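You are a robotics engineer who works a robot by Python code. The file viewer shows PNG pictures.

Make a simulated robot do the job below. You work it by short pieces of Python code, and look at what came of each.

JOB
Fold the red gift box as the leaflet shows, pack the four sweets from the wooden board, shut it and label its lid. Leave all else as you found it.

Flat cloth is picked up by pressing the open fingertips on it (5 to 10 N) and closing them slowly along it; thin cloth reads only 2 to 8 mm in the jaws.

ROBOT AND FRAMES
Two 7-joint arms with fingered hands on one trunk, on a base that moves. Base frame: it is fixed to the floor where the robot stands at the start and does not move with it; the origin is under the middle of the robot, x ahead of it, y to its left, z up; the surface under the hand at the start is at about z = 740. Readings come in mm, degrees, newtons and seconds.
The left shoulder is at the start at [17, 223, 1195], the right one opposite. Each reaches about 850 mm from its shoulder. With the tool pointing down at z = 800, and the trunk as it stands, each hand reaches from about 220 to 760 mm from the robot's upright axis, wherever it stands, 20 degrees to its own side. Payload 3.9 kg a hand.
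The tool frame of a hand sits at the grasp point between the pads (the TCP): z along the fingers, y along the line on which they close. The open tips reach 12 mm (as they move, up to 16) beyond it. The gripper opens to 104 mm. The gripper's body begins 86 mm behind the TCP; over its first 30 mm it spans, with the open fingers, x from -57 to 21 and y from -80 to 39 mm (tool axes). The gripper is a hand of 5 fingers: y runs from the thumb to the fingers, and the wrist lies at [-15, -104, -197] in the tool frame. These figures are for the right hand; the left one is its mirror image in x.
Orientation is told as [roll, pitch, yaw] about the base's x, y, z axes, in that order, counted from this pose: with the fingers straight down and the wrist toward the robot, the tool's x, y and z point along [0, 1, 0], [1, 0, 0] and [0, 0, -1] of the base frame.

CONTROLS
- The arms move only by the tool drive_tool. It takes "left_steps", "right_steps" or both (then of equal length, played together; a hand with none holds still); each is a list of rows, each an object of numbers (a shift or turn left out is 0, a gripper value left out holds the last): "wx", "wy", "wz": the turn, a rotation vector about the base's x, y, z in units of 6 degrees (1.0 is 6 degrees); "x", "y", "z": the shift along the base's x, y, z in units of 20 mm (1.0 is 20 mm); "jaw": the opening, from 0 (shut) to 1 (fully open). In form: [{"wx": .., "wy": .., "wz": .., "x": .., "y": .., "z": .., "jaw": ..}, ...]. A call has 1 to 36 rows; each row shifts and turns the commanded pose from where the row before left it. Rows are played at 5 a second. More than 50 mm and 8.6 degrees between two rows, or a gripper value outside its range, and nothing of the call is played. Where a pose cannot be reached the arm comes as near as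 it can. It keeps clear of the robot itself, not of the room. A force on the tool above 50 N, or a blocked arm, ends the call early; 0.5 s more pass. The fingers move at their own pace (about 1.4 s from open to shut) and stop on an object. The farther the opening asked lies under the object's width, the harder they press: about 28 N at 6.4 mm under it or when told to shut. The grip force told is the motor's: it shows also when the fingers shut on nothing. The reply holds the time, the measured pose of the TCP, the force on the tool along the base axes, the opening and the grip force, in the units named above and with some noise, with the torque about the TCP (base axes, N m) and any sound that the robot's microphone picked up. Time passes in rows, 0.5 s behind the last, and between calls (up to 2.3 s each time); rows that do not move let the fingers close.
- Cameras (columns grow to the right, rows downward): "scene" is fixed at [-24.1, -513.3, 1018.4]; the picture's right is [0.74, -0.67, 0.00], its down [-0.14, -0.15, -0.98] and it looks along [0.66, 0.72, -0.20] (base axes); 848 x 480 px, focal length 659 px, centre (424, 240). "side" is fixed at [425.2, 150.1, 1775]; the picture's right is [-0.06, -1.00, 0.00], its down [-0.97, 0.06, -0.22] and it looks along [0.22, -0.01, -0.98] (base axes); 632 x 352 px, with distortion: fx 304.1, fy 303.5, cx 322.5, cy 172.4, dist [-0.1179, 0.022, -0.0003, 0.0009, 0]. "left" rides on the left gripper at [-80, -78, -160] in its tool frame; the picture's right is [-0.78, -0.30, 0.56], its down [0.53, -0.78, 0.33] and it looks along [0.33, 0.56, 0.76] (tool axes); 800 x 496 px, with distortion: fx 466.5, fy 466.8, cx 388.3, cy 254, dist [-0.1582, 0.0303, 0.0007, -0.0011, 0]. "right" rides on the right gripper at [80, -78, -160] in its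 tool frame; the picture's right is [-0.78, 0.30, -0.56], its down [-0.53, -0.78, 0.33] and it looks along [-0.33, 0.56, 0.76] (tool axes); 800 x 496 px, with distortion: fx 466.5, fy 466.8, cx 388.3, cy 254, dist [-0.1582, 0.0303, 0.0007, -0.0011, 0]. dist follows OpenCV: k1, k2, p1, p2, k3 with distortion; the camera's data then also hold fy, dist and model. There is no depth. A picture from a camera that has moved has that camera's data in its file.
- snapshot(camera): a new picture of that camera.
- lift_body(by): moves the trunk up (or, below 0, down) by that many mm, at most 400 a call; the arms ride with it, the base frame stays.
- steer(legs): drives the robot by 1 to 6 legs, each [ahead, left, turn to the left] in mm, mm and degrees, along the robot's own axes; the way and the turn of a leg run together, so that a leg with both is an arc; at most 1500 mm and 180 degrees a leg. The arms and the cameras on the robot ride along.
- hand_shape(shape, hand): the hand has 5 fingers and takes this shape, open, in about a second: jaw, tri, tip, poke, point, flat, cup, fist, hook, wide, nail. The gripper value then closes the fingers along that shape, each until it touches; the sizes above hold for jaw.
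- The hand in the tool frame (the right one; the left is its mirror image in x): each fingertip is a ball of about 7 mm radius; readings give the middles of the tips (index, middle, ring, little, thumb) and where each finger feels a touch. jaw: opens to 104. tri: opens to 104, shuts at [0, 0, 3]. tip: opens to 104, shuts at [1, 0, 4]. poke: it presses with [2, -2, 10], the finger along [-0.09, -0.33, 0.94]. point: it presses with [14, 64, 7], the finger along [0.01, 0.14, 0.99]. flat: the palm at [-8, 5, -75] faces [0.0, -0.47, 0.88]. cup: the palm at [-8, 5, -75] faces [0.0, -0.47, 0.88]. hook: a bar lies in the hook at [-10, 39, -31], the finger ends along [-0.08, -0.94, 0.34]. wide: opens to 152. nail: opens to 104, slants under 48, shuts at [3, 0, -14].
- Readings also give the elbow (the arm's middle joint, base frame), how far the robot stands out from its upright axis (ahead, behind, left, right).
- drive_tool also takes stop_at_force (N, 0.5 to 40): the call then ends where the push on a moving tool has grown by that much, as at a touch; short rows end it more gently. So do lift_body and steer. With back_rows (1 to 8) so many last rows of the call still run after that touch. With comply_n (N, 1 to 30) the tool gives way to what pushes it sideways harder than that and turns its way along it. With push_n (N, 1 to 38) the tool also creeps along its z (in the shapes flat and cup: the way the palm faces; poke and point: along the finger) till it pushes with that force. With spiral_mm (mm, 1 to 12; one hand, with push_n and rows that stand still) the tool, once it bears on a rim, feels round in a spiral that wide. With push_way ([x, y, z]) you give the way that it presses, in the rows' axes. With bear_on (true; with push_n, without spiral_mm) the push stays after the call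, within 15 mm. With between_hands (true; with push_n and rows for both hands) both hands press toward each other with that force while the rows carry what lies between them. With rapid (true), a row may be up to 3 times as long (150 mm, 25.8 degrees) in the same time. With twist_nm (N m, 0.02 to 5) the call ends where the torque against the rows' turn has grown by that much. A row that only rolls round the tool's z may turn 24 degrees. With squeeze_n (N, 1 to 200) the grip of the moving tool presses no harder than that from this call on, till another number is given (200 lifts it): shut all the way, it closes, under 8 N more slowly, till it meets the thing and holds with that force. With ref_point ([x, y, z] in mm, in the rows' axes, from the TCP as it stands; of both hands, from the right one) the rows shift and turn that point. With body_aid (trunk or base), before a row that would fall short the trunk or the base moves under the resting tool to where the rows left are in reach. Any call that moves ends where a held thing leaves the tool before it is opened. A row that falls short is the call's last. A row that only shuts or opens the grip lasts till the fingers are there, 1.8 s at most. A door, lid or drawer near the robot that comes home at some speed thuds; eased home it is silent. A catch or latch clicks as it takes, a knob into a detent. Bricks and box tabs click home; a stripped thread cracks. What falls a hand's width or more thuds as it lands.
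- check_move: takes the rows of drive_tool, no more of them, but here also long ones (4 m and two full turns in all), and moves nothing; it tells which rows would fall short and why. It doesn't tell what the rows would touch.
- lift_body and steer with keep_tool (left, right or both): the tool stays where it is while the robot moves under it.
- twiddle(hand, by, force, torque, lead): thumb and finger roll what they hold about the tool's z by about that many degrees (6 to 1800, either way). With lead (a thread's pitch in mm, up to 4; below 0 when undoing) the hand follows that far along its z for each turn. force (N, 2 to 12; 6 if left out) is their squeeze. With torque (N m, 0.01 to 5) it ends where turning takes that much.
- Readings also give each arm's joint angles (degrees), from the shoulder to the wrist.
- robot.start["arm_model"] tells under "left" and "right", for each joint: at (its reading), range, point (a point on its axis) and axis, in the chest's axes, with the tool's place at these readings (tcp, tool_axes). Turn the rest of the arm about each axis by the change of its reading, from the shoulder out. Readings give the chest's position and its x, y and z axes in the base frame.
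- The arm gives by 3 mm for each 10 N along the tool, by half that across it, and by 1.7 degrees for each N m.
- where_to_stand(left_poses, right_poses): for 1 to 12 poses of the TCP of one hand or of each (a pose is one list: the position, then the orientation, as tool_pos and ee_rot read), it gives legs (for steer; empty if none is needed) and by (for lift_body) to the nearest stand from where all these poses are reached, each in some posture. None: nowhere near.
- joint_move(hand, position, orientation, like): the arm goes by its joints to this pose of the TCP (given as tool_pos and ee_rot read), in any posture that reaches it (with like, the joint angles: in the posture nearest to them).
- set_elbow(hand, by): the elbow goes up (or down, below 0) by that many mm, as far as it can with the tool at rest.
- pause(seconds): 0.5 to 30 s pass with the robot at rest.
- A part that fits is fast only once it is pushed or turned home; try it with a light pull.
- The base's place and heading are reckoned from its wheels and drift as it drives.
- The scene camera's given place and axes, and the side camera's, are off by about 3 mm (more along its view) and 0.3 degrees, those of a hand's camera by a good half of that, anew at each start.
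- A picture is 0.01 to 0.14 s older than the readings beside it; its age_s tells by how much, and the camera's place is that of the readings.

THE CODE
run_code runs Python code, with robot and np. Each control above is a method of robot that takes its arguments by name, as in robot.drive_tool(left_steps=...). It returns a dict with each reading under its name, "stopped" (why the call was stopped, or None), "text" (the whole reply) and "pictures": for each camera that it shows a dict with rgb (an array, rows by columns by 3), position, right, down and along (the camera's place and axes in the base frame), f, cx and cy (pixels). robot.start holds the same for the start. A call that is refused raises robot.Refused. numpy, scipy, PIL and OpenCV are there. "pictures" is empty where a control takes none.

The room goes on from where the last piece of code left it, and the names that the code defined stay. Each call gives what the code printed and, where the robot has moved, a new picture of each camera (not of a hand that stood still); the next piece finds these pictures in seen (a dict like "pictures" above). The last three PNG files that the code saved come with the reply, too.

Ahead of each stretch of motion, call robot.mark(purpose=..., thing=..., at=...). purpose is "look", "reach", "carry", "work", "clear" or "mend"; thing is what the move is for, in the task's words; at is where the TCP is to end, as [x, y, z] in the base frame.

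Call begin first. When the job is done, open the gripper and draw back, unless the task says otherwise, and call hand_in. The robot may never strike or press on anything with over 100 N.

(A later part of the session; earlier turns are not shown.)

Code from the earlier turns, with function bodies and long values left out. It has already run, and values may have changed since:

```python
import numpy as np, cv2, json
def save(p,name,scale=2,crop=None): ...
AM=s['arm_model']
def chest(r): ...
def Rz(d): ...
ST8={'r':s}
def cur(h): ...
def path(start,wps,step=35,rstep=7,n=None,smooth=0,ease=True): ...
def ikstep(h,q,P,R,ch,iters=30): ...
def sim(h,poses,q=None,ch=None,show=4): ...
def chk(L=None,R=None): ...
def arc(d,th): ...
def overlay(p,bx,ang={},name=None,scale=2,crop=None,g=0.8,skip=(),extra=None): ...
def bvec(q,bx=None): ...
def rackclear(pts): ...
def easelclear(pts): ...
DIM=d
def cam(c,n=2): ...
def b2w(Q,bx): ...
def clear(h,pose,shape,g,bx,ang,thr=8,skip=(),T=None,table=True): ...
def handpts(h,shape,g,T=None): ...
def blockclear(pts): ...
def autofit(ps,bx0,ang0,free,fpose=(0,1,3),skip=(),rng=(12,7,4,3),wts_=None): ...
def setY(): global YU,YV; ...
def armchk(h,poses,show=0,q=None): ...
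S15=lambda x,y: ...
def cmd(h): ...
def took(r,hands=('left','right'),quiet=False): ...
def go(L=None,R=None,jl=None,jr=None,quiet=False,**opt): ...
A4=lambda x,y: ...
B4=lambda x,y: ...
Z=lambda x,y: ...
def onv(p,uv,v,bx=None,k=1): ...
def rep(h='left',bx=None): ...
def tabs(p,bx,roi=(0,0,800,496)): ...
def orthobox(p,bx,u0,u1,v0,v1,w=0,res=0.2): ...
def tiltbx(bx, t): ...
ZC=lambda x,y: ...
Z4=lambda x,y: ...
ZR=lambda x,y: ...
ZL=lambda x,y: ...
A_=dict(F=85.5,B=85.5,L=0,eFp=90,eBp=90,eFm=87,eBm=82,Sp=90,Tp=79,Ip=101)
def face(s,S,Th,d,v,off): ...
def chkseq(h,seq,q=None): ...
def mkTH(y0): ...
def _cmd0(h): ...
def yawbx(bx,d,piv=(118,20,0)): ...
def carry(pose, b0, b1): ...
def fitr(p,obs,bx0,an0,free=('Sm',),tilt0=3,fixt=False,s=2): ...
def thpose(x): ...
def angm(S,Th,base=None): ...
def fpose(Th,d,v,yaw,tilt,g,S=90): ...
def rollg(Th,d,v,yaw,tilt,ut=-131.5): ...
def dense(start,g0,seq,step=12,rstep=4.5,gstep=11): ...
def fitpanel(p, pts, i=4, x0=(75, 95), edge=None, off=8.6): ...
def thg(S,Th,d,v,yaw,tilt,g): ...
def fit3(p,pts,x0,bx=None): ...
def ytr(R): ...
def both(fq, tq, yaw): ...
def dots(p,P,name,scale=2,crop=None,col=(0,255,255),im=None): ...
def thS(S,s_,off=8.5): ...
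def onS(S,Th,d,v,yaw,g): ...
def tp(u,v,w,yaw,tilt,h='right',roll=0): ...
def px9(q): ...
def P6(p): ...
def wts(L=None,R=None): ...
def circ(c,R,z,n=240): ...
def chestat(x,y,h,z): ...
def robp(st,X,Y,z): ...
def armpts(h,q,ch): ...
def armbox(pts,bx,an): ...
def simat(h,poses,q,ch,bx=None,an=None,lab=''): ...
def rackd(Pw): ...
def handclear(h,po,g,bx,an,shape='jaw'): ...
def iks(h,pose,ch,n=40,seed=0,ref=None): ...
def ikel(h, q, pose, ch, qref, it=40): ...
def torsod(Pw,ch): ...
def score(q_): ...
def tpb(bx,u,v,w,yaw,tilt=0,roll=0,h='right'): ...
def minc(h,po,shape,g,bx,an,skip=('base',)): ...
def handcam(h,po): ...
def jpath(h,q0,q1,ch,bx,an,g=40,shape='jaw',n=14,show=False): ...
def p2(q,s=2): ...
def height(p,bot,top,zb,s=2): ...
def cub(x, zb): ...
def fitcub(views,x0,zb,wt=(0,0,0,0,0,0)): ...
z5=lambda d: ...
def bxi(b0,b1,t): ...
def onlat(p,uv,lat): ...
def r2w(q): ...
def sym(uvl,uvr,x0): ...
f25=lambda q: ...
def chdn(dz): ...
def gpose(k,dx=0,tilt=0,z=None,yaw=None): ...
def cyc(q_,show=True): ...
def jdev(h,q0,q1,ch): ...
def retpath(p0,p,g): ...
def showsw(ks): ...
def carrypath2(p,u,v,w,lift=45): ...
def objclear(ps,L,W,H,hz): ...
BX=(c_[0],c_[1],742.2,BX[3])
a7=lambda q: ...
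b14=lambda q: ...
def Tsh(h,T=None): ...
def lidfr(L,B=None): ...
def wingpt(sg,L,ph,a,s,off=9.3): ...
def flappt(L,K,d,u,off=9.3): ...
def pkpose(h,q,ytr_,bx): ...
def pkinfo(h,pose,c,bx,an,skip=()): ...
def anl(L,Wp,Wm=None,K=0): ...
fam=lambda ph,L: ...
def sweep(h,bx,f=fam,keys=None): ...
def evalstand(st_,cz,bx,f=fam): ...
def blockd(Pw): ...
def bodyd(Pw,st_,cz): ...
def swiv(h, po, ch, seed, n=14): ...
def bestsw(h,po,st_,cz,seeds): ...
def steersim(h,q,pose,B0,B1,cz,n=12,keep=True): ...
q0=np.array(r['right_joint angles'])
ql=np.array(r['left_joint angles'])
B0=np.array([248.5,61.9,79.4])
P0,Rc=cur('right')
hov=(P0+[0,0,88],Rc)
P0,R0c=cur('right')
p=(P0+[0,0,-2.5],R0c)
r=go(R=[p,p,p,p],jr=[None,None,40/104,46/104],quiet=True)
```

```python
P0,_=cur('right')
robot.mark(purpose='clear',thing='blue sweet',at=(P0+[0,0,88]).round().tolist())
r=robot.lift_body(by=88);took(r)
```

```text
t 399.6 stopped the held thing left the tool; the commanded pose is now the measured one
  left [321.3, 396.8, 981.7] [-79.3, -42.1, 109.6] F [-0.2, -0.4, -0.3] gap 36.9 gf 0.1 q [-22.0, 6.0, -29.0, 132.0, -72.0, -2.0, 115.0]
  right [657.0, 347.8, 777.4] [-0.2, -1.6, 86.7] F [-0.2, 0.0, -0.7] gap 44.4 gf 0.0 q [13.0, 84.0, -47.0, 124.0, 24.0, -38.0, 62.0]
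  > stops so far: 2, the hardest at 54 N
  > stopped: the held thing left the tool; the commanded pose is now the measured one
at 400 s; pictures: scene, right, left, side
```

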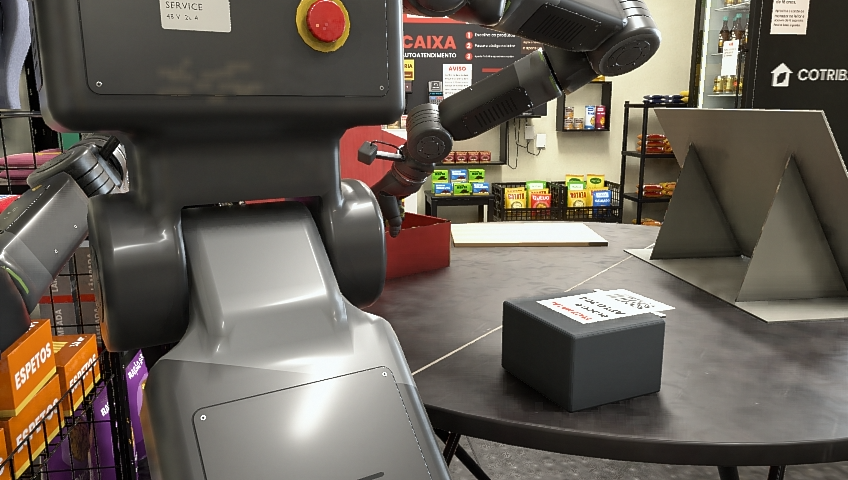

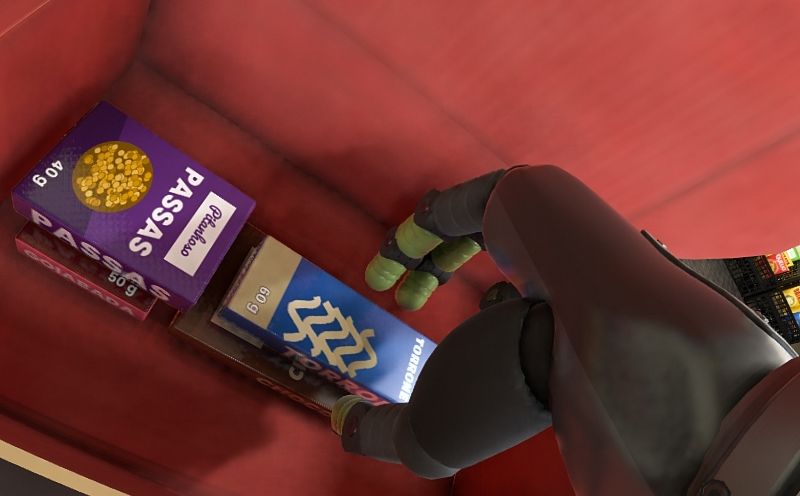

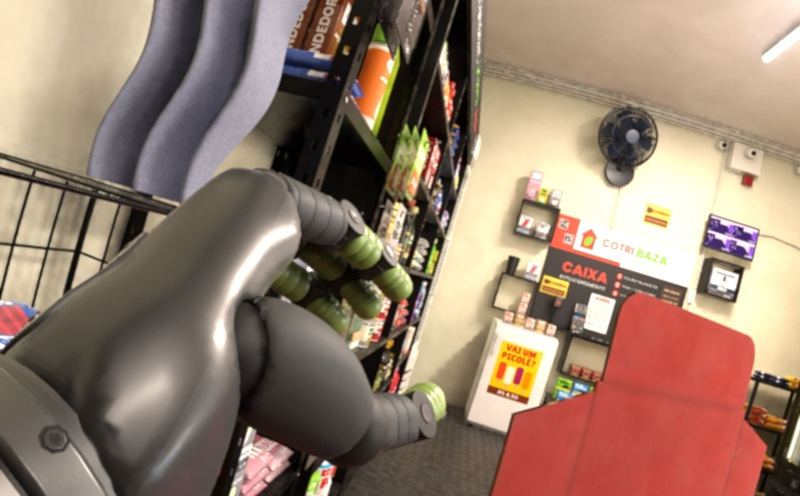

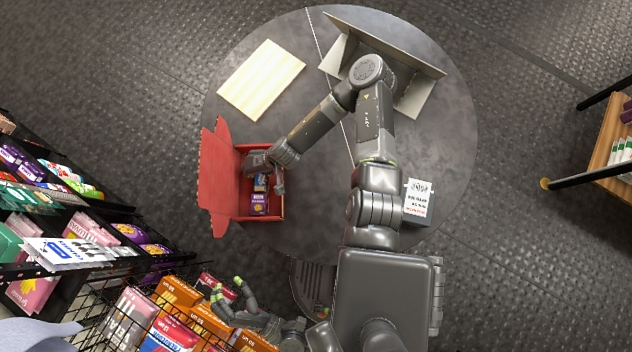

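```python
r=robot.lift_body(by=75);took(r);print(r['chest position'],r['chest axes'],r['left_elbow'],r['right_elbow']);rep('right')
```

```text
t 401.1 stopped None
  left [321.9, 395.5, 1056.3] [-79.3, -41.9, 109.6] F [0.1, 0.5, 0.2] gap 36.9 gf 0.0 q [-22.0, 5.0, -28.0, 130.0, -19.0, -1.0, 62.0]
  right [655.8, 347.5, 849.0] [-0.1, -1.6, 86.7] F [0.1, -0.5, 0.8] gap 44.5 gf 0.2 q [4.0, 80.0, -38.0, 122.0, 28.0, -39.0, 55.0]
  > stops so far: 2, the hardest at 54 N
[244.7, 31.9, 1237.6] [[0.181, 0.9835, -0.0056], [-0.9835, 0.181, 0.0017], [0.0027, 0.0052, 1.0]] [-6.9, 8.7, 928.5] [789.0, -4.7, 1171.3]
left F [-0.07 -0.51  0.2 ] M [ 0.06 -0.03 -0.01] tcp [300.5 -28.  314.1]
right F [-0.13  0.49  0.8 ] M [-0.01 -0.01  0.01] tcp [-35.7  -0.6 106.8]
 y [ 30.2  29.6  -6.8  -8.2 -31. ] tips [[-26.9, -30.9, 103.0], [-44.8, -30.4, 103.9], [-60.8, 7.6, 161.8], [-72.6, 9.2, 169.2], [-37.3, 30.3, 103.3]]
 touch None
at 401 s; pictures: scene, right, left, side
```

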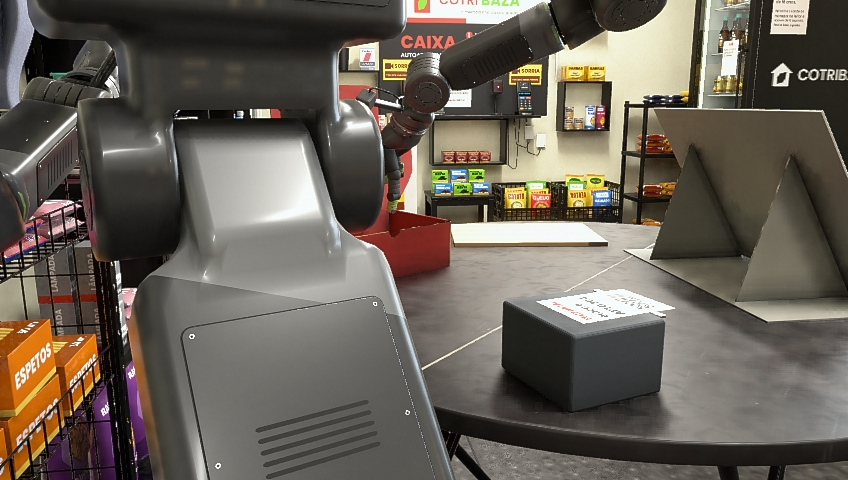

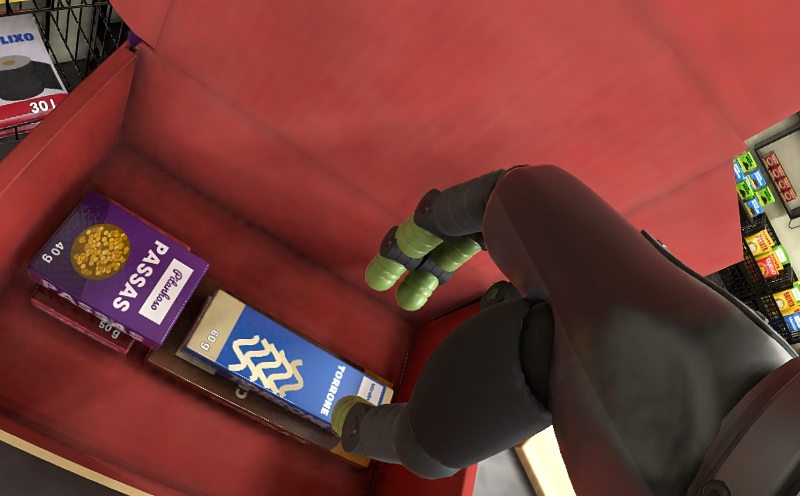

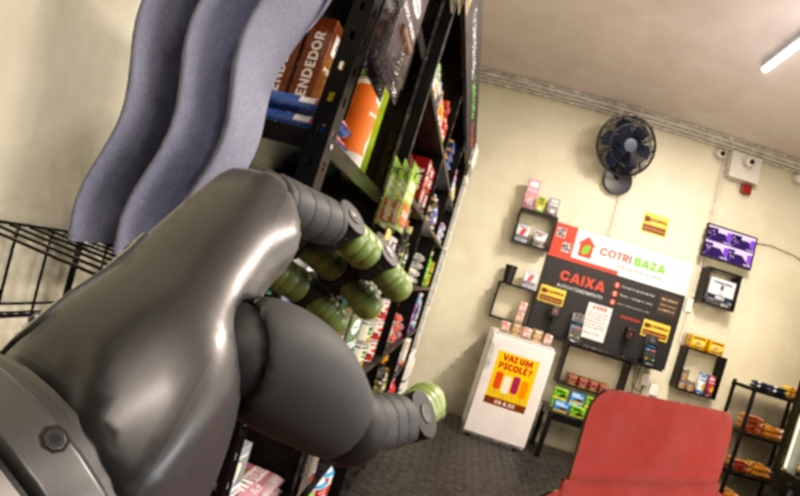

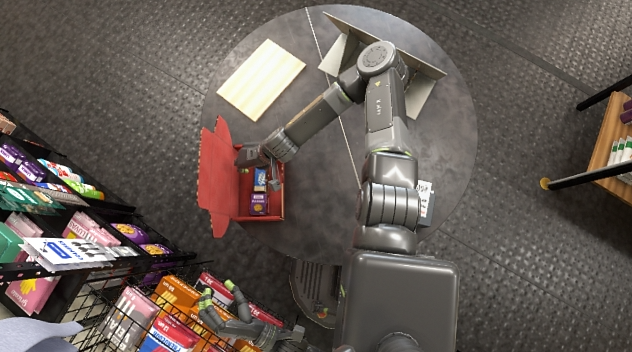

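```python
r=ST8['r'];q0=np.array(r['right_joint angles']);ql=np.array(r['left_joint angles']);B0=np.array(r['robot x, y, heading']);print(B0)
ST1=(318,-170,68);CZ=1238;BX1=(625,265,742.2,-113)
o,leg,th=steersim('right',q0,cur('right'),B0,ST1,CZ)
print(leg,th)
for X in (-20,-60,-117,-200,-300,-380):
    print(X,[round(np.hypot(*(robp(x[3],X,-103,0)[:2]-[851,62]))-515) for x in o])
print([x[0].round().astype(int).tolist() for x in o[::2]],[round(easelclear(x[2])) for x in o])
ol,_,_=steersim('left',ql,None,B0,ST1,CZ,keep=False)
print([round(rackclear(x[2])) for x in ol],[x[4][0].round().tolist() for x in ol[::3]])
# what is behind the robot: the scene camera's stand and the floor
p=cam('side');pts=[]
for x in o[::3]+[o[-1]]:
    pts+=[robp(x[3],270*np.cos(a),270*np.sin(a),100) for a in np.linspace(0,6.28,60)]
dots(p,pts,'b.png',3)
```

```text
[248.5  61.9  79.4]
[-203.4078669  -132.01072199] -11.400000000000006
-20 [-9, -14, -18, -20, -21, -20, -18, -14, -8, -2, 6, 16]
-60 [3, 0, -1, -1, 0, 3, 8, 13, 20, 29, 38, 49]
-117 [25, 25, 27, 30, 34, 40, 46, 55, 64, 74, 85, 98]
-200 [65, 69, 75, 81, 89, 98, 108, 119, 131, 143, 157, 171]
-300 [124, 132, 142, 152, 163, 175, 188, 202, 216, 231, 246, 262]
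-380 [178, 189, 201, 214, 227, 241, 256, 271, 286, 302, 319, 336]
[[4, 80, -38, 122, 27, -39, 55], [15, 66, -40, 116, 34, -49, 42], [24, 55, -43, 109, 35, -55, 35], [32, 45, -46, 101, 35, -58, 30], [39, 36, -49, 90, 35, -59, 26], [45, 26, -51, 78, 35, -58, 22]] [251, 224, 206, 197, 193, 193, 195, 198, 202, 208, 216, 226]
[151, 171, 191, 212, 232, 252, 272, 292, 313, 333, 354, 375] [[322.0, 398.0, 1060.0], [364.0, 331.0, 1060.0], [402.0, 263.0, 1060.0], [436.0, 192.0, 1060.0]]
at 401 s; pictures: b.png
```

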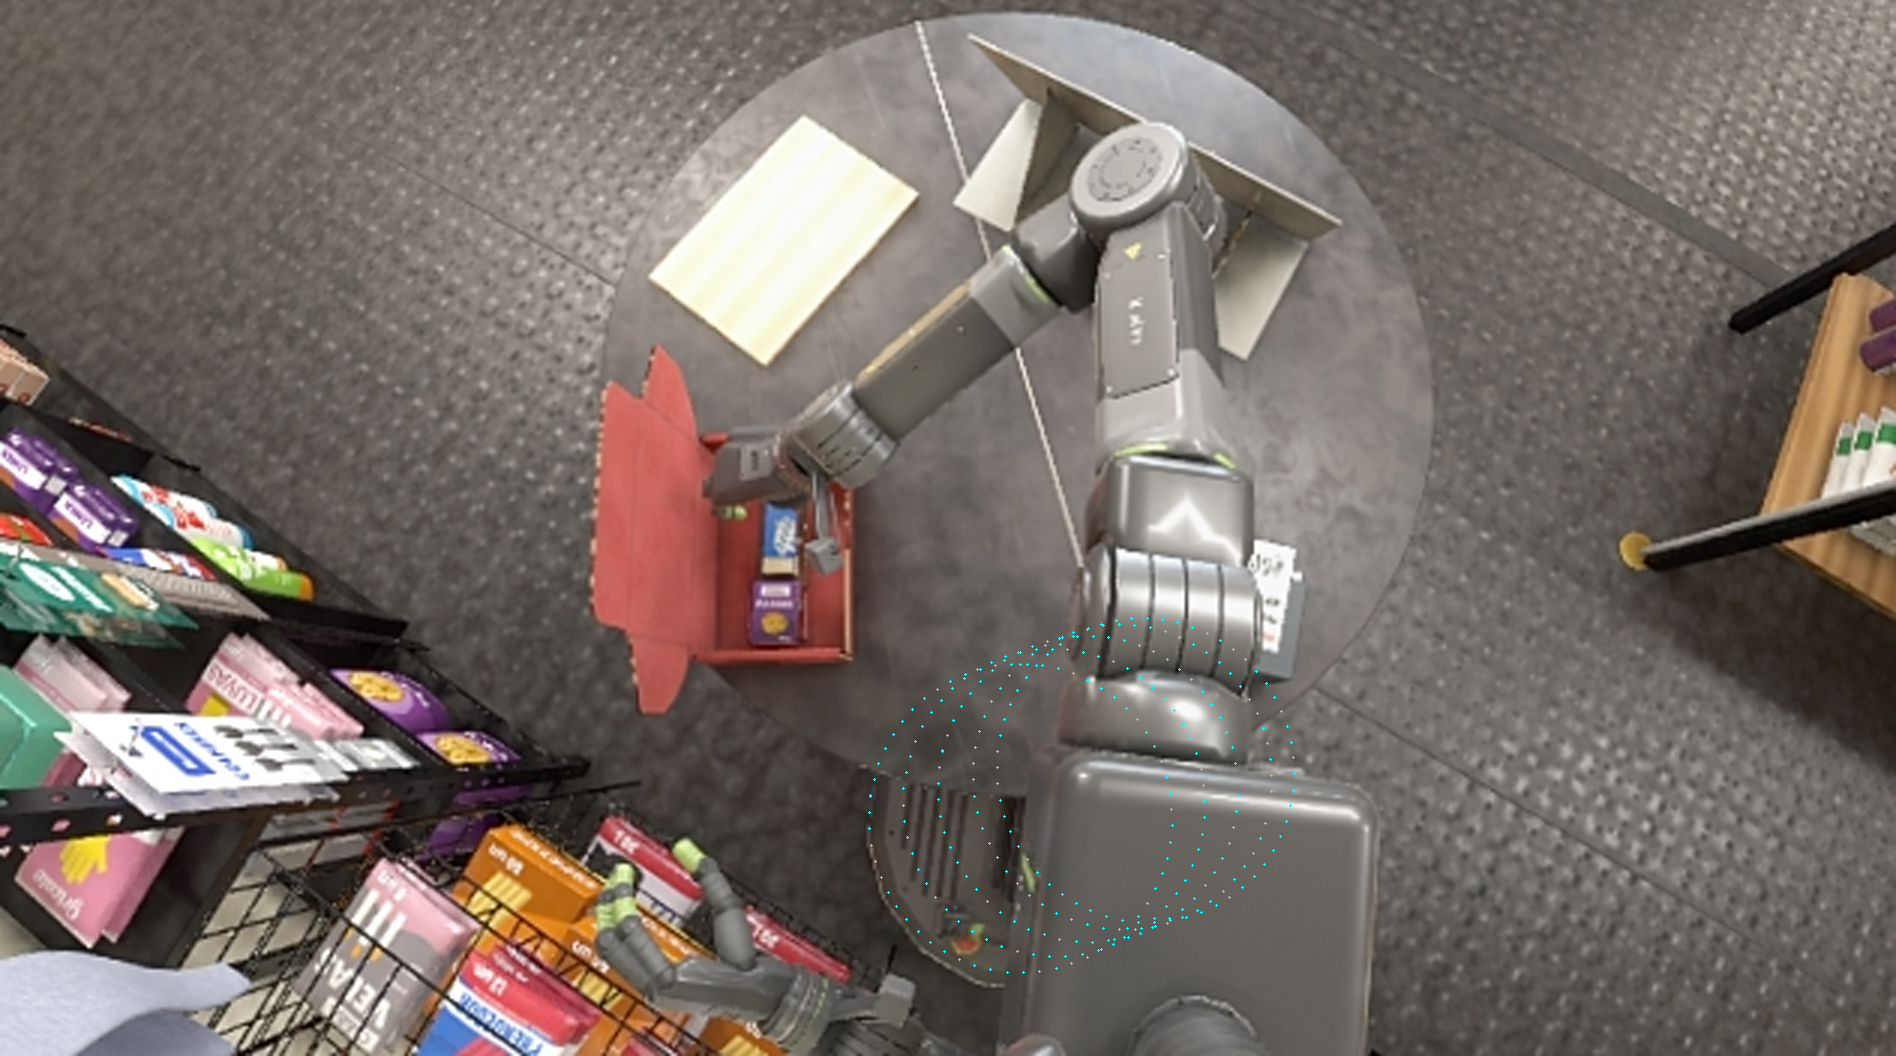

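```python
robot.mark(purpose='reach',thing='red gift box (front wall), to turn it toward both hands',at=tpb(BX,-35,84,62,0)[0].round().tolist())
r=robot.steer(legs=[[float(leg[0]),float(leg[1]),float(th)]],keep_tool='right');took(r);print(r['robot x, y, heading'],r['chest position'],r['right_elbow']);rep('right')
```

```text
t 406.5 stopped None
  left [454.2, 144.4, 1057.0] [-79.4, -41.8, 98.3] F [-0.7, 0.2, 0.2] gap 36.9 gf 0.1 q [-22.0, 5.0, -28.0, 131.0, -19.0, -1.0, 62.0]
  right [654.6, 348.4, 851.1] [0.1, -1.5, 87.0] F [-0.4, -0.3, 0.1] gap 44.5 gf 0.2 q [49.0, 22.0, -51.0, 71.0, 36.0, -57.0, 19.0]
  > stops so far: 2, the hardest at 54 N
[322.1, -172.5, 68.3] [307.7, -198.1, 1237.4] [717.4, -56.0, 1041.4]
left F [ 0.71 -0.16  0.2 ] M [-0.03 -0.01 -0.03] tcp [153.1 214.5 314.8]
right F [0.38 0.32 0.1 ] M [-0.02  0.03 -0.02] tcp [-34.4  -1.5 108.9]
 y [ 30.2  29.6  -6.8  -8.2 -31. ] tips [[-25.5, -31.7, 105.1], [-43.4, -31.2, 106.0], [-59.8, 6.5, 163.9], [-71.6, 8.0, 171.2], [-36.2, 29.4, 105.5]]
 touch None
at 407 s; pictures: scene, left, side
```

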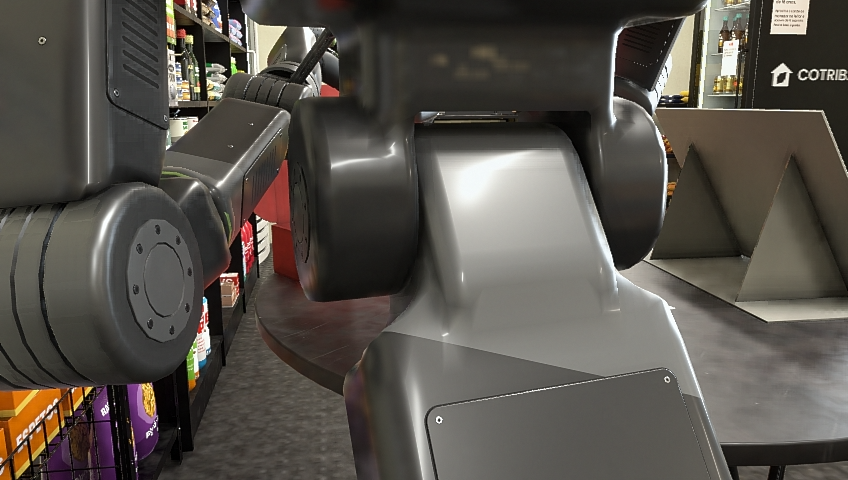

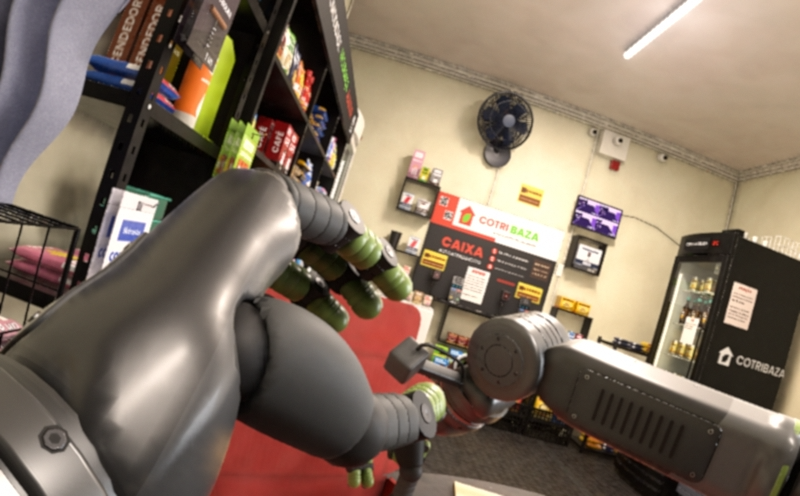

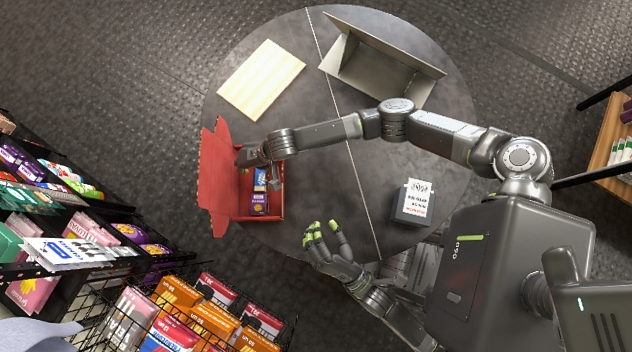

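```python
RB=np.array(ST8['r']['robot x, y, heading']);ST1=tuple(RB);CH=chest(ST8['r']);print(CH[0],chestat(*ST1,1237)[0])
PS={c:cam(c) for c in ('side','right','left')}
autofit([PS['side']],BX,A_,[]);b_,a_=autofit([PS['right'],PS['left']],BX,A_,[]);b_,a_=autofit(list(PS.values()),BX,A_,['F','B','L'])
overlay(PS['right'],BX,A_,'c.png',2);overlay(PS['left'],BX,A_,'a.png',2)
BX1=(628,263,742.2,-113)
for q in ([121,-80,0],[-121,-80,0],[121,80,0],[-121,80,0],[180,-88,200],[-180,-88,200]):
    w=b2w(q,BX1);print(q,w.round(),round(515-np.hypot(w[0]-851,w[1]-62)))
pin=tpb(BX,-35,83,62,0);pp=path(cur('right'),[tpb(BX,-35,70,104,0),tpb(BX,-35,83,92,0),pin],smooth=1)
print([clear('right',p,'tri',40,BX,A_,thr=8) for p in pp])
dr=[carry(pin,BX,bxi(BX,BX1,t)) for t in np.linspace(0.1,1,10)]
armchk('right',pp+dr,show=3);chk(R=pp+dr)
```

```text
[ 307.7 -198.1 1237.4] [ 311.00759728 -200.37397715 1237.        ]
pose [615.7 353.6 742.2 -92.7   0.    0. ] {} sd [0.5 0.5 0.2] n [229] med 0.52
pose [616.7 355.4 742.2 -91.9   0.    0. ] {} sd [0.4 0.3 0.2] n [41, 5] med 0.49
pose [616.2 356.9 742.2 -92.1   0.    0. ] {'F': 83.8, 'B': 92.9, 'L': -7.0} sd [0.3 0.9 0.2 0.7 1.1 1.5] n [227, 39, 4] med 0.45
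[121, -80, 0] [548. 384. 742.] 73
[-121, -80, 0] [771. 289. 742.] 274
[121, 80, 0] [485. 237. 742.] 110
[-121, 80, 0] [708. 142. 742.] 351
[180, -88, 200] [497. 414. 942.] 15
[-180, -88, 200] [828. 274. 942.] 302
[[], [], [], [], []]
right 0 [ 47.  24. -51.  76.  35. -58.  21.] err 0 0 elbow [ 726.  -76. 1034.]
right 3 [ 38.  31. -51.  89.  31. -59.  27.] err 0 0 elbow [ 745. -129. 1016.]
right 6 [ 34.  32. -51.  92.  25. -60.  33.] err 0 0 elbow [ 742. -148. 1004.]
right 9 [ 29.  33. -49.  99.  19. -65.  42.] err 0 0 elbow [ 740. -170.  995.]
right 12 [ 25.  34. -48. 105.  13. -70.  49.] err 0 0 elbow [ 737. -189.  987.]
right 14 [ 22.  34. -48. 109.   9. -74.  54.] err 0 0 elbow [ 733. -201.  982.]
right err 0.0 rack 577 easel 141 block 171 qend [ 22.  34. -48. 109.   9. -74.  54.] elbow [ 125. -392.  982.]
check: every row is in reach
right fingertips at the last pose, as now bent (base frame): [[630.0, 203.0, 800.0], [647.0, 196.0, 800.0], [647.0, 156.0, 859.0], [657.0, 151.0, 866.0], [615.0, 143.0, 801.0]]
at 407 s; pictures: scene, side, c.png, a.png
```

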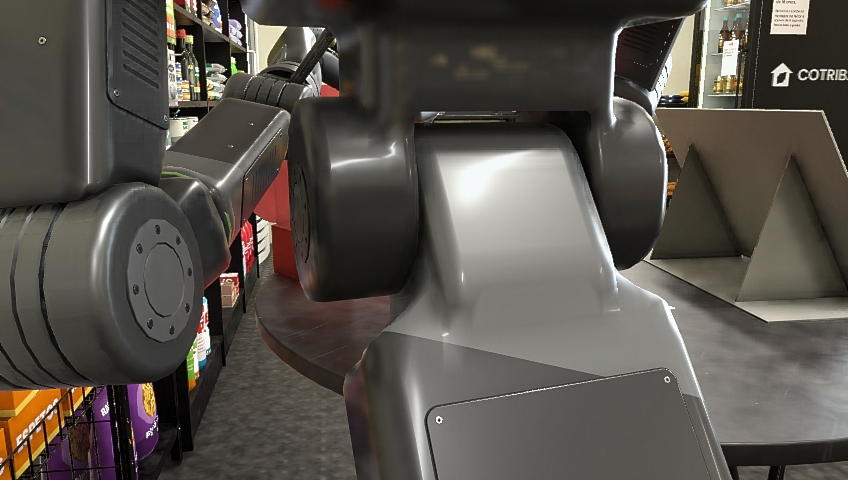

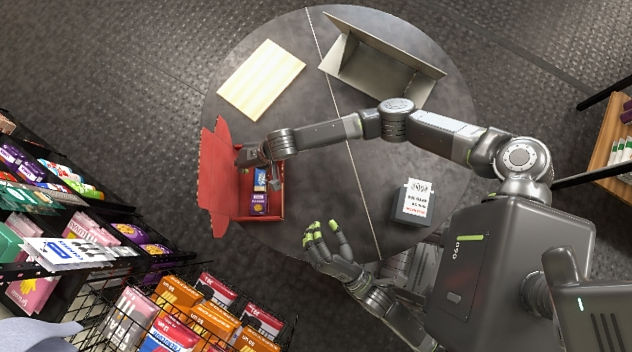

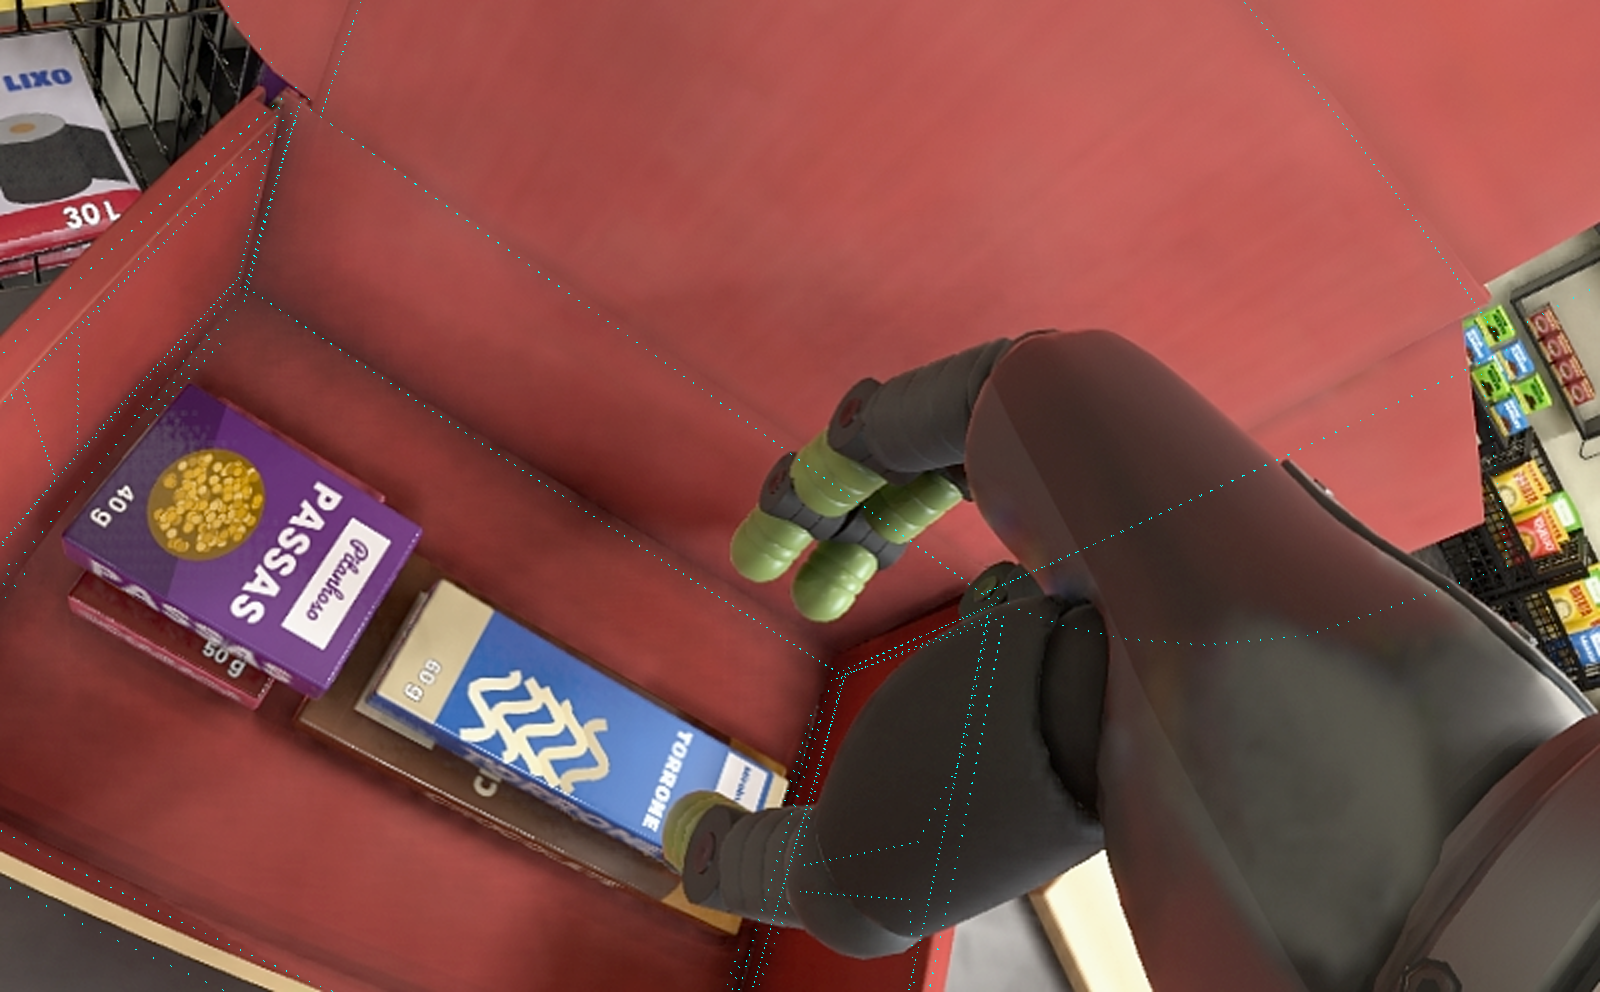

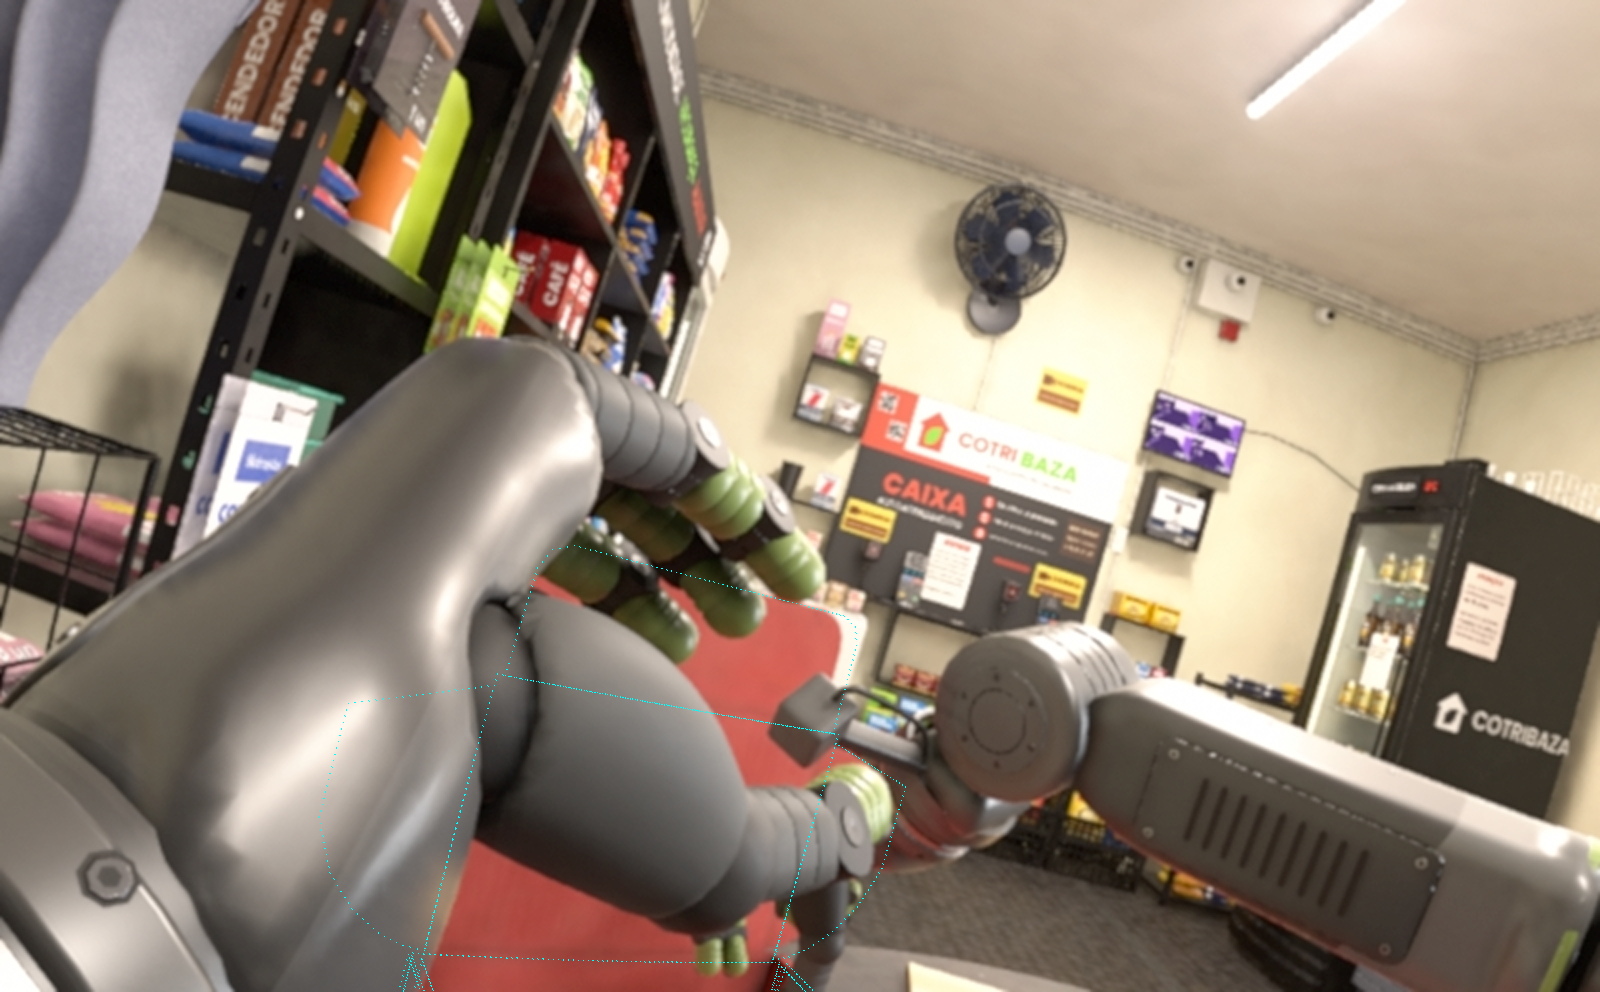

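```python
BX=(616.2,354.5,742.2,-92.3);setY();U=bvec([1,0,0]);V=bvec([0,1,0])
pin=tpb(BX,-38,82,63,0);pp=path(cur('right'),[tpb(BX,-38,70,106,0),tpb(BX,-38,82,94,0),pin],smooth=1,step=26)
print([clear('right',p,'tri',40,BX,A_,thr=8) for p in pp])
robot.mark(purpose='reach',thing='front wall of the red gift box',at=pin[0].round().tolist())
n=len(pp);r=go(R=pp+[pin],jr=[44/104]*(n-2)+[36/104,26/104,0.0],squeeze_n=20);rep('right')
```

```text
[[], [], [], [], [], []]
t 409.8 stopped None
  right [651.4, 270.7, 805.3] [0.0, -0.2, 87.4] F [0.2, -0.1, 0.1] gap 0.7 gf 19.8 q [37.0, 30.0, -51.0, 86.0, 32.0, -56.0, 24.0]
  > right_touch: [[8.9, 1.4, 4.0], [-7.7, 1.3, 2.4], -, -, [-0.5, -2.0, 1.9]]
  > right joints allow a turn about the tool's z of: [130.0, -100.0]
  > stops so far: 2, the hardest at 54 N
left F [ 0.62 -0.58 -0.6 ] M [-0.01  0.03 -0.01] tcp [153.2 216.4 314.8]
right F [-0.2   0.09  0.1 ] M [-0.04 -0.    0.06] tcp [-38.5  82.3  63.1]
 y [ 6.6  5.6 -6.5 -7.1 -7.7] tips [[-31.1, 75.7, 59.6], [-46.5, 76.8, 60.1], [-62.8, 89.2, 121.4], [-74.4, 89.8, 128.8], [-38.5, 90.0, 60.1]]
 touch [[8.9, 1.4, 4.0], [-7.7, 1.3, 2.4], None, None, [-0.5, -2.0, 1.9]]
at 410 s; pictures: scene, right, side
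```

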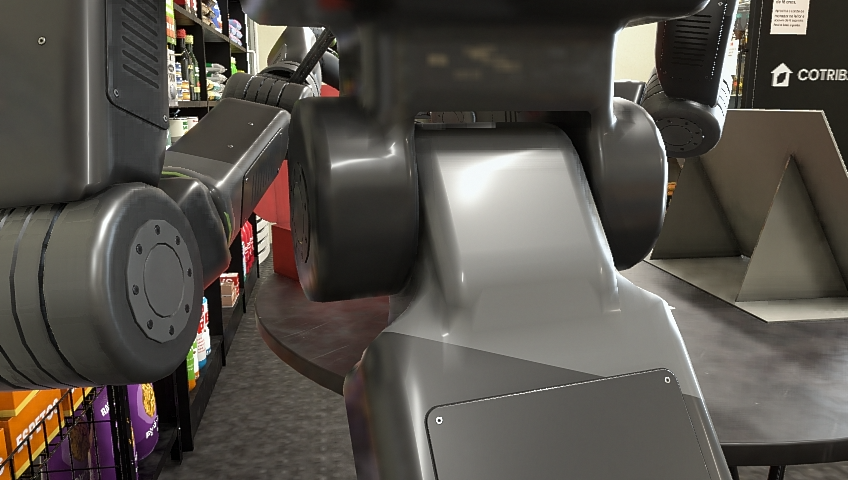

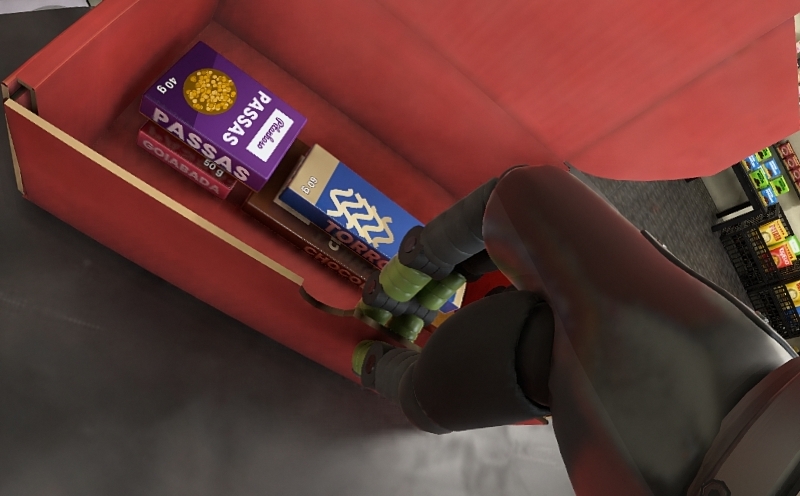

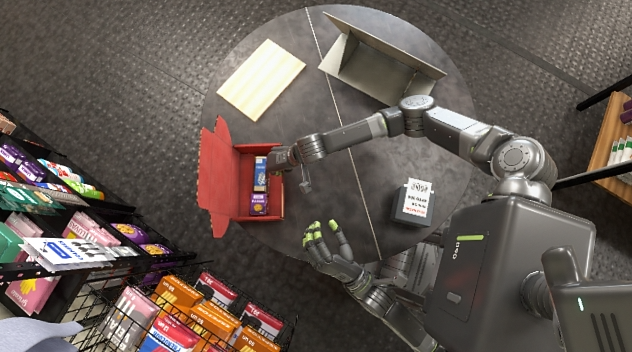

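```python
def wingfr(sg,L,ph):
    H,e,n=lidfr(L);Uu=np.array([sg,0,0.]);f=np.radians(ph);t=Uu*np.cos(f)+n*np.sin(f);m=Uu*np.sin(f)-n*np.cos(f)
    return H+Uu*DIM['al'],e,t,m
def wpin(h,bx,L,ph,p,th,a=108,s=50,back=0):
    sg=1 if h=='left' else -1;O,e,t,m=wingfr(sg,L,ph);p_,t_=np.radians([p,th])
    z0=-(t*np.cos(p_)+e*np.sin(p_));z=z0*np.cos(t_)+m*np.sin(t_);y=m*np.cos(t_)-z0*np.sin(t_)
    y,z=bvec(y,bx),bvec(z,bx);R=np.c_[np.cross(y,z),y,z]
    return (b2w(O+a*e+s*t-back*z0,bx)-3.5*z,R)
def wkeys(p0,p1,p2,t0,t1,Le=50):
    return [(1,ph,p0+(p1-p0)*ph/100,t0+(t1-t0)*ph/100) for ph in (0,20,40,60,80,100)]+[(1+(Le-1)*f,100,p1+(p2-p1)*f,t1) for f in (.25,.5,.75,1)]
def mirq(q): return np.array(q,float)
def evalw(bx,keys,show=False,els=([20,30,-35],[30,20,-10])):
    res={}
    for h in ('left','right'):
        ps=[wpin(h,bx,*k) for k in keys];best=None
        for el in els:
          for seed in ([30,30,-20,70,60,-40,20],[30,30,-20,70,-20,-40,80]):
            q_,e,pts=ikel(h,seed,ps[0],CH,el,8);o=sim(h,path(ps[0],ps[1:],step=15),q=q_,ch=CH,show=0);rg=np.array(AM[h]['range'])
            mg=min(np.minimum(x[0]-rg[:,0],rg[:,1]-x[0]).min() for x in o)
            v=(round(max(x[1] for x in o)),round(mg),round(min(rackclear(x[3]) for x in o)),round(min(easelclear(x[3]) for x in o)),round(min(blockclear(x[3]) for x in o)),round(min(abs(x[0][5]) for x in o)))
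            sc=min(-10*v[0]+100,2*v[1],v[2]-60,v[3]-60,v[4]-50)
            if best is None or sc>best[0]: best=(sc,v,q_.round(),o[-1][0].round(),o)
        res[h]=best;print('  ',h,'err,margin,rack,easel,block,|q6|',best[1],best[2],best[3])
    d=[]
    for k in keys:
        Pl,Pr=wpin('left',bx,*k),wpin('right',bx,*k);a1,r1,_=handpts('left','tri',2);a2,r2,_=handpts('right','tri',2)
        A1=Pl[0]+a1@Pl[1].T;A2=Pr[0]+a2@Pr[1].T;d.append((np.linalg.norm(A1[:,None]-A2[None],axis=2)-r1[:,None]-r2[None]).min())
    print('   hands apart',round(min(d)),[ [c for c in clear('right',wpin('right',bx,*k),'tri',2,bx,anl(k[0],k[1]),thr=10) if c[2]!='Wm'][:2] for k in keys[4:]])
    return res
print(AM['right']['range'])
for prm in ((0,0,10,20,-30),(20,20,20,20,-30),(35,35,45,20,-30),(20,10,45,25,-30),(50,40,60,20,-30)):
    print(prm);evalw(BX1,wkeys(*prm))
```

```text
[[-66.0, 170.0], [-23.0, 147.0], [-147.0, 147.0], [2.0, 144.0], [-164.0, 164.0], [-115.0, 115.0], [-172.0, 172.0]]
(0, 0, 10, 20, -30)
   left err,margin,rack,easel,block,|q6| (16, 1, 208, 490, 169, 8) [ 25.  12. -26.  70. 113. -15.  -1.] [ 29. -22. -61.   6.  73.  96.  67.]
   right err,margin,rack,easel,block,|q6| (0, 0, 620, 91, 43, 1) [ 32.  44. -44.  58.  -3.  33. 146.] [ 16. -15.  39.  39. -25.  78.  99.]
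   hands apart 52 [[], [], [], [(1, 'palm', 'F'), (2, 'palm', 'Sm')], [(-20, 'wrist', 'table'), (-8, 'f3', 'Tm')], [(-74, 'wrist', 'table'), (-43, 'flange', 'table')]]
(20, 20, 20, 20, -30)
   left err,margin,rack,easel,block,|q6| (50, 0, 220, 494, 176, 24) [ 28.  17. -31.  79.  50. -19.  51.] [ 25.  -3. -77.  45. -89. -90. 172.]
   right err,margin,rack,easel,block,|q6| (0, 0, 626, 77, 33, 3) [ 24.  39. -19.  69. 113. -31.  -1.] [  7. -20.  35.  59. -26.  59. 102.]
   hands apart 55 [[], [], [], [], [(-1, 'f3', 'Sm'), (-1, 'f3', 'Tm')], [(-42, 'wrist', 'table'), (-15, 'flange', 'table')]]
(35, 35, 45, 20, -30)
   left err,margin,rack,easel,block,|q6| (43, 0, 211, 499, 160, 35) [ 30.  17. -32.  84.  31. -31.  59.] [  7.  -0. -51.  74. -86. -62. 172.]
   right err,margin,rack,easel,block,|q6| (0, 0, 634, 89, 48, 10) [ 26.  42. -22.  76.  89. -29.  14.] [ -7. -22.  22.  91. -41.  16. 119.]
   hands apart 64 [[], [], [], [], [], [(-9, 'f3', 'Sm'), (-8, 'f3', 'F')]]
(20, 10, 45, 25, -30)
   left err,margin,rack,easel,block,|q6| (44, 0, 241, 495, 160, 22) [ 24.  13. -27.  81.  34. -19.  61.] [  8.   0. -51.  74. -85. -62. 172.]
   right err,margin,rack,easel,block,|q6| (0, 14, 632, 88, 71, 11) [ 21.  39. -18.  74. 110. -23.   2.] [ 25.  40. -79.  91. 120.  77.  37.]
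   hands apart 53 [[], [], [], [], [(7, 'f3', 'Sm'), (7, 'f3', 'Tm')], [(-9, 'f3', 'Sm'), (-8, 'f3', 'F')]]
(50, 40, 60, 20, -30)
   left err,margin,rack,easel,block,|q6| (0, 1, 249, 506, 155, 41) [ 28.   7. -22.  86.  19. -47.  44.] [ -4. -17. -28.  84. -86. -41. 171.]
   right err,margin,rack,easel,block,|q6| (0, 15, 635, 147, 76, 16) [ 24.  31.  -6.  82.  58. -46.  17.] [-11.  -8.   5. 103. -31. -16. 121.]
   hands apart 67 [[], [], [], [], [], [(-6, 'f3', 'Sm'), (-6, 'f3', 'Tm')]]
at 410 s; pictures: none, as the robot has not moved
```

```python
import time
def scorew(h,bx,keys,els=([20,30,-35],[25,45,-50],[30,20,-10]),shape='tri'):
    ps=[wpin(h,bx,*k) for k in keys];rg=np.array(AM[h]['range']);best=None
    hc=[]
    for k,p in zip(keys,ps):
        if k[1]<100 and k[1]>0: continue
        sk=('base','Wp' if h=='left' else 'Wm','eFp','eFm','eBp','eBm');hc.append(minc(h,p,shape,2,bx,anl(k[0],k[1]),sk))
    hk=minc(h,ps[-1],shape,2,bx,anl(keys[-1][0],100,K=70),sk) if h=='left' else 99
    for el in els:
        q_,e,pts=ikel(h,[30,30,-20,70,40,-40,40],ps[0],CH,el,6);o=sim(h,ps[1:],q=q_,ch=CH,show=0)
        mg=min(np.minimum(x[0]-rg[:,0],rg[:,1]-x[0]).min() for x in o)
        v=(round(max(x[1] for x in o)),round(mg),round(min(rackclear(x[3]) for x in o)),round(min(easelclear(x[3]) for x in o)),round(min(blockclear(x[3]) for x in o)),round(min(abs(x[0][5]) for x in o)),round(min(hc)),round(hk))
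        sc=min(-10*v[0]+100,1.5*v[1],v[2]-70,v[3]-65,v[4]-55,1.5*v[5]+10,3*v[6],3*v[7])
        if best is None or sc>best[0]: best=(sc,v,q_.round().astype(int).tolist(),o[-1][0].round().astype(int).tolist())
    return best
t0=time.time();rng=np.random.default_rng(0);RES={}
for bx in (BX1,(615,245,742.2,-124),(640,290,742.2,-120)):
  for h in ('left','right'):
    out=[]
    for i in range(36):
        p1=rng.uniform(30,70);prm=(round(rng.uniform(25,70)),round(p1),round(min(p1+rng.uniform(10,45),100)),20,-32)
        out.append((scorew(h,bx,wkeys(*prm)),prm))
    out.sort(key=lambda x:-x[0][0]);RES[bx,h]=out;print(bx,h,round(time.time()-t0))
    for x in out[:3]: print('   ',x)
```

```text
(628, 263, 742.2, -113) left 7
    ((-9, (0, 7, 241, 516, 181, 51, -2, -3), [36, 13, -36, 87, 11, -54, 54], [1, -8, -37, 89, -65, -51, 162]), (64, 37, 66, 20, -32))
    ((-9, (0, 5, 242, 518, 179, 49, -2, -3), [33, 15, -34, 87, 19, -44, 58], [0, -9, -35, 89, -66, -49, 161]), (51, 44, 66, 20, -32))
    ((-12, (0, 2, 251, 519, 176, 45, -1, -4), [30, 16, -32, 84, 29, -33, 59], [-2, -13, -31, 90, -67, -45, 156]), (37, 55, 67, 20, -32))
(628, 263, 742.2, -113) right 14
    ((36, (0, 30, 641, 101, 93, 41, 12, 99), [27, 43, -23, 80, 74, -32, 23], [-1, 16, -9, 113, -3, -64, 120]), (44, 44, 88, 20, -32))
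    ((33, (0, 23, 643, 124, 93, 62, 11, 99), [30, 41, -25, 89, 41, -45, 33], [-2, 15, -9, 113, -4, -62, 120]), (69, 50, 87, 20, -32))
    ((30.0, (0, 20, 644, 107, 98, 50, 18, 99), [28, 43, -23, 83, 61, -35, 28], [4, 17, -10, 112, 4, -76, 117]), (52, 53, 97, 20, -32))
(615, 245, 742.2, -124) left 21
    ((-12, (0, 9, 225, 560, 211, 36, -1, -4), [39, 14, -37, 81, 27, -48, 38], [-3, -6, -29, 95, -49, -36, 141]), (64, 38, 67, 20, -32))
    ((-15, (0, 9, 224, 560, 199, 30, -5, -5), [39, 14, -36, 81, 30, -46, 38], [-4, -7, -28, 92, -64, -30, 155]), (61, 43, 61, 20, -32))
    ((-15, (0, 8, 222, 561, 198, 29, -5, -5), [38, 16, -35, 79, 39, -40, 38], [-4, -8, -27, 92, -64, -29, 154]), (51, 47, 61, 20, -32))
(615, 245, 742.2, -124) right 28
    ((28.5, (0, 19, 620, 120, 86, 71, 12, 99), [19, 44, -21, 105, 21, -53, 56], [-7, 12, -15, 119, -20, -71, 135]), (70, 46, 88, 20, -32))
    ((27, (0, 19, 620, 150, 82, 43, 12, 99), [9, 46, -15, 96, 51, -22, 57], [-9, -2, -5, 119, -21, -67, 119]), (34, 46, 89, 20, -32))
    ((26, (0, 18, 624, 148, 81, 45, 12, 99), [9, 46, -15, 97, 50, -23, 57], [-9, 2, -8, 119, -21, -67, 123]), (35, 51, 88, 20, -32))
(640, 290, 742.2, -120) left 35
    ((-6, (0, 5, 227, 550, 204, 34, -2, -2), [41, 13, -34, 65, 55, -29, 32], [3, -12, -25, 85, -59, -34, 149]), (37, 49, 65, 20, -32))
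    ((-9, (0, 5, 227, 550, 205, 35, -2, -3), [41, 13, -34, 65, 54, -30, 33], [3, -13, -25, 85, -57, -35, 147]), (38, 46, 66, 20, -32))
    ((-12, (0, 4, 227, 548, 202, 34, -1, -4), [41, 13, -34, 65, 54, -30, 33], [2, -15, -22, 86, -55, -34, 142]), (38, 37, 67, 20, -32))
(640, 290, 742.2, -120) right 42
    ((27.0, (0, 18, 631, 173, 82, 58, 12, 99), [23, 32, -8, 85, 47, -43, 30], [1, 0, -2, 110, -14, -66, 113]), (51, 57, 89, 20, -32))
    ((27.0, (0, 18, 629, 125, 89, 56, 12, 99), [27, 41, -22, 86, 44, -37, 43], [2, 12, -12, 110, -12, -67, 128]), (55, 54, 88, 20, -32))
    ((27, (0, 19, 630, 176, 82, 62, 11, 99), [24, 31, -9, 86, 41, -45, 31], [0, 0, -2, 110, -15, -63, 114]), (56, 56, 87, 20, -32))
at 410 s; pictures: none, as the robot has not moved
```

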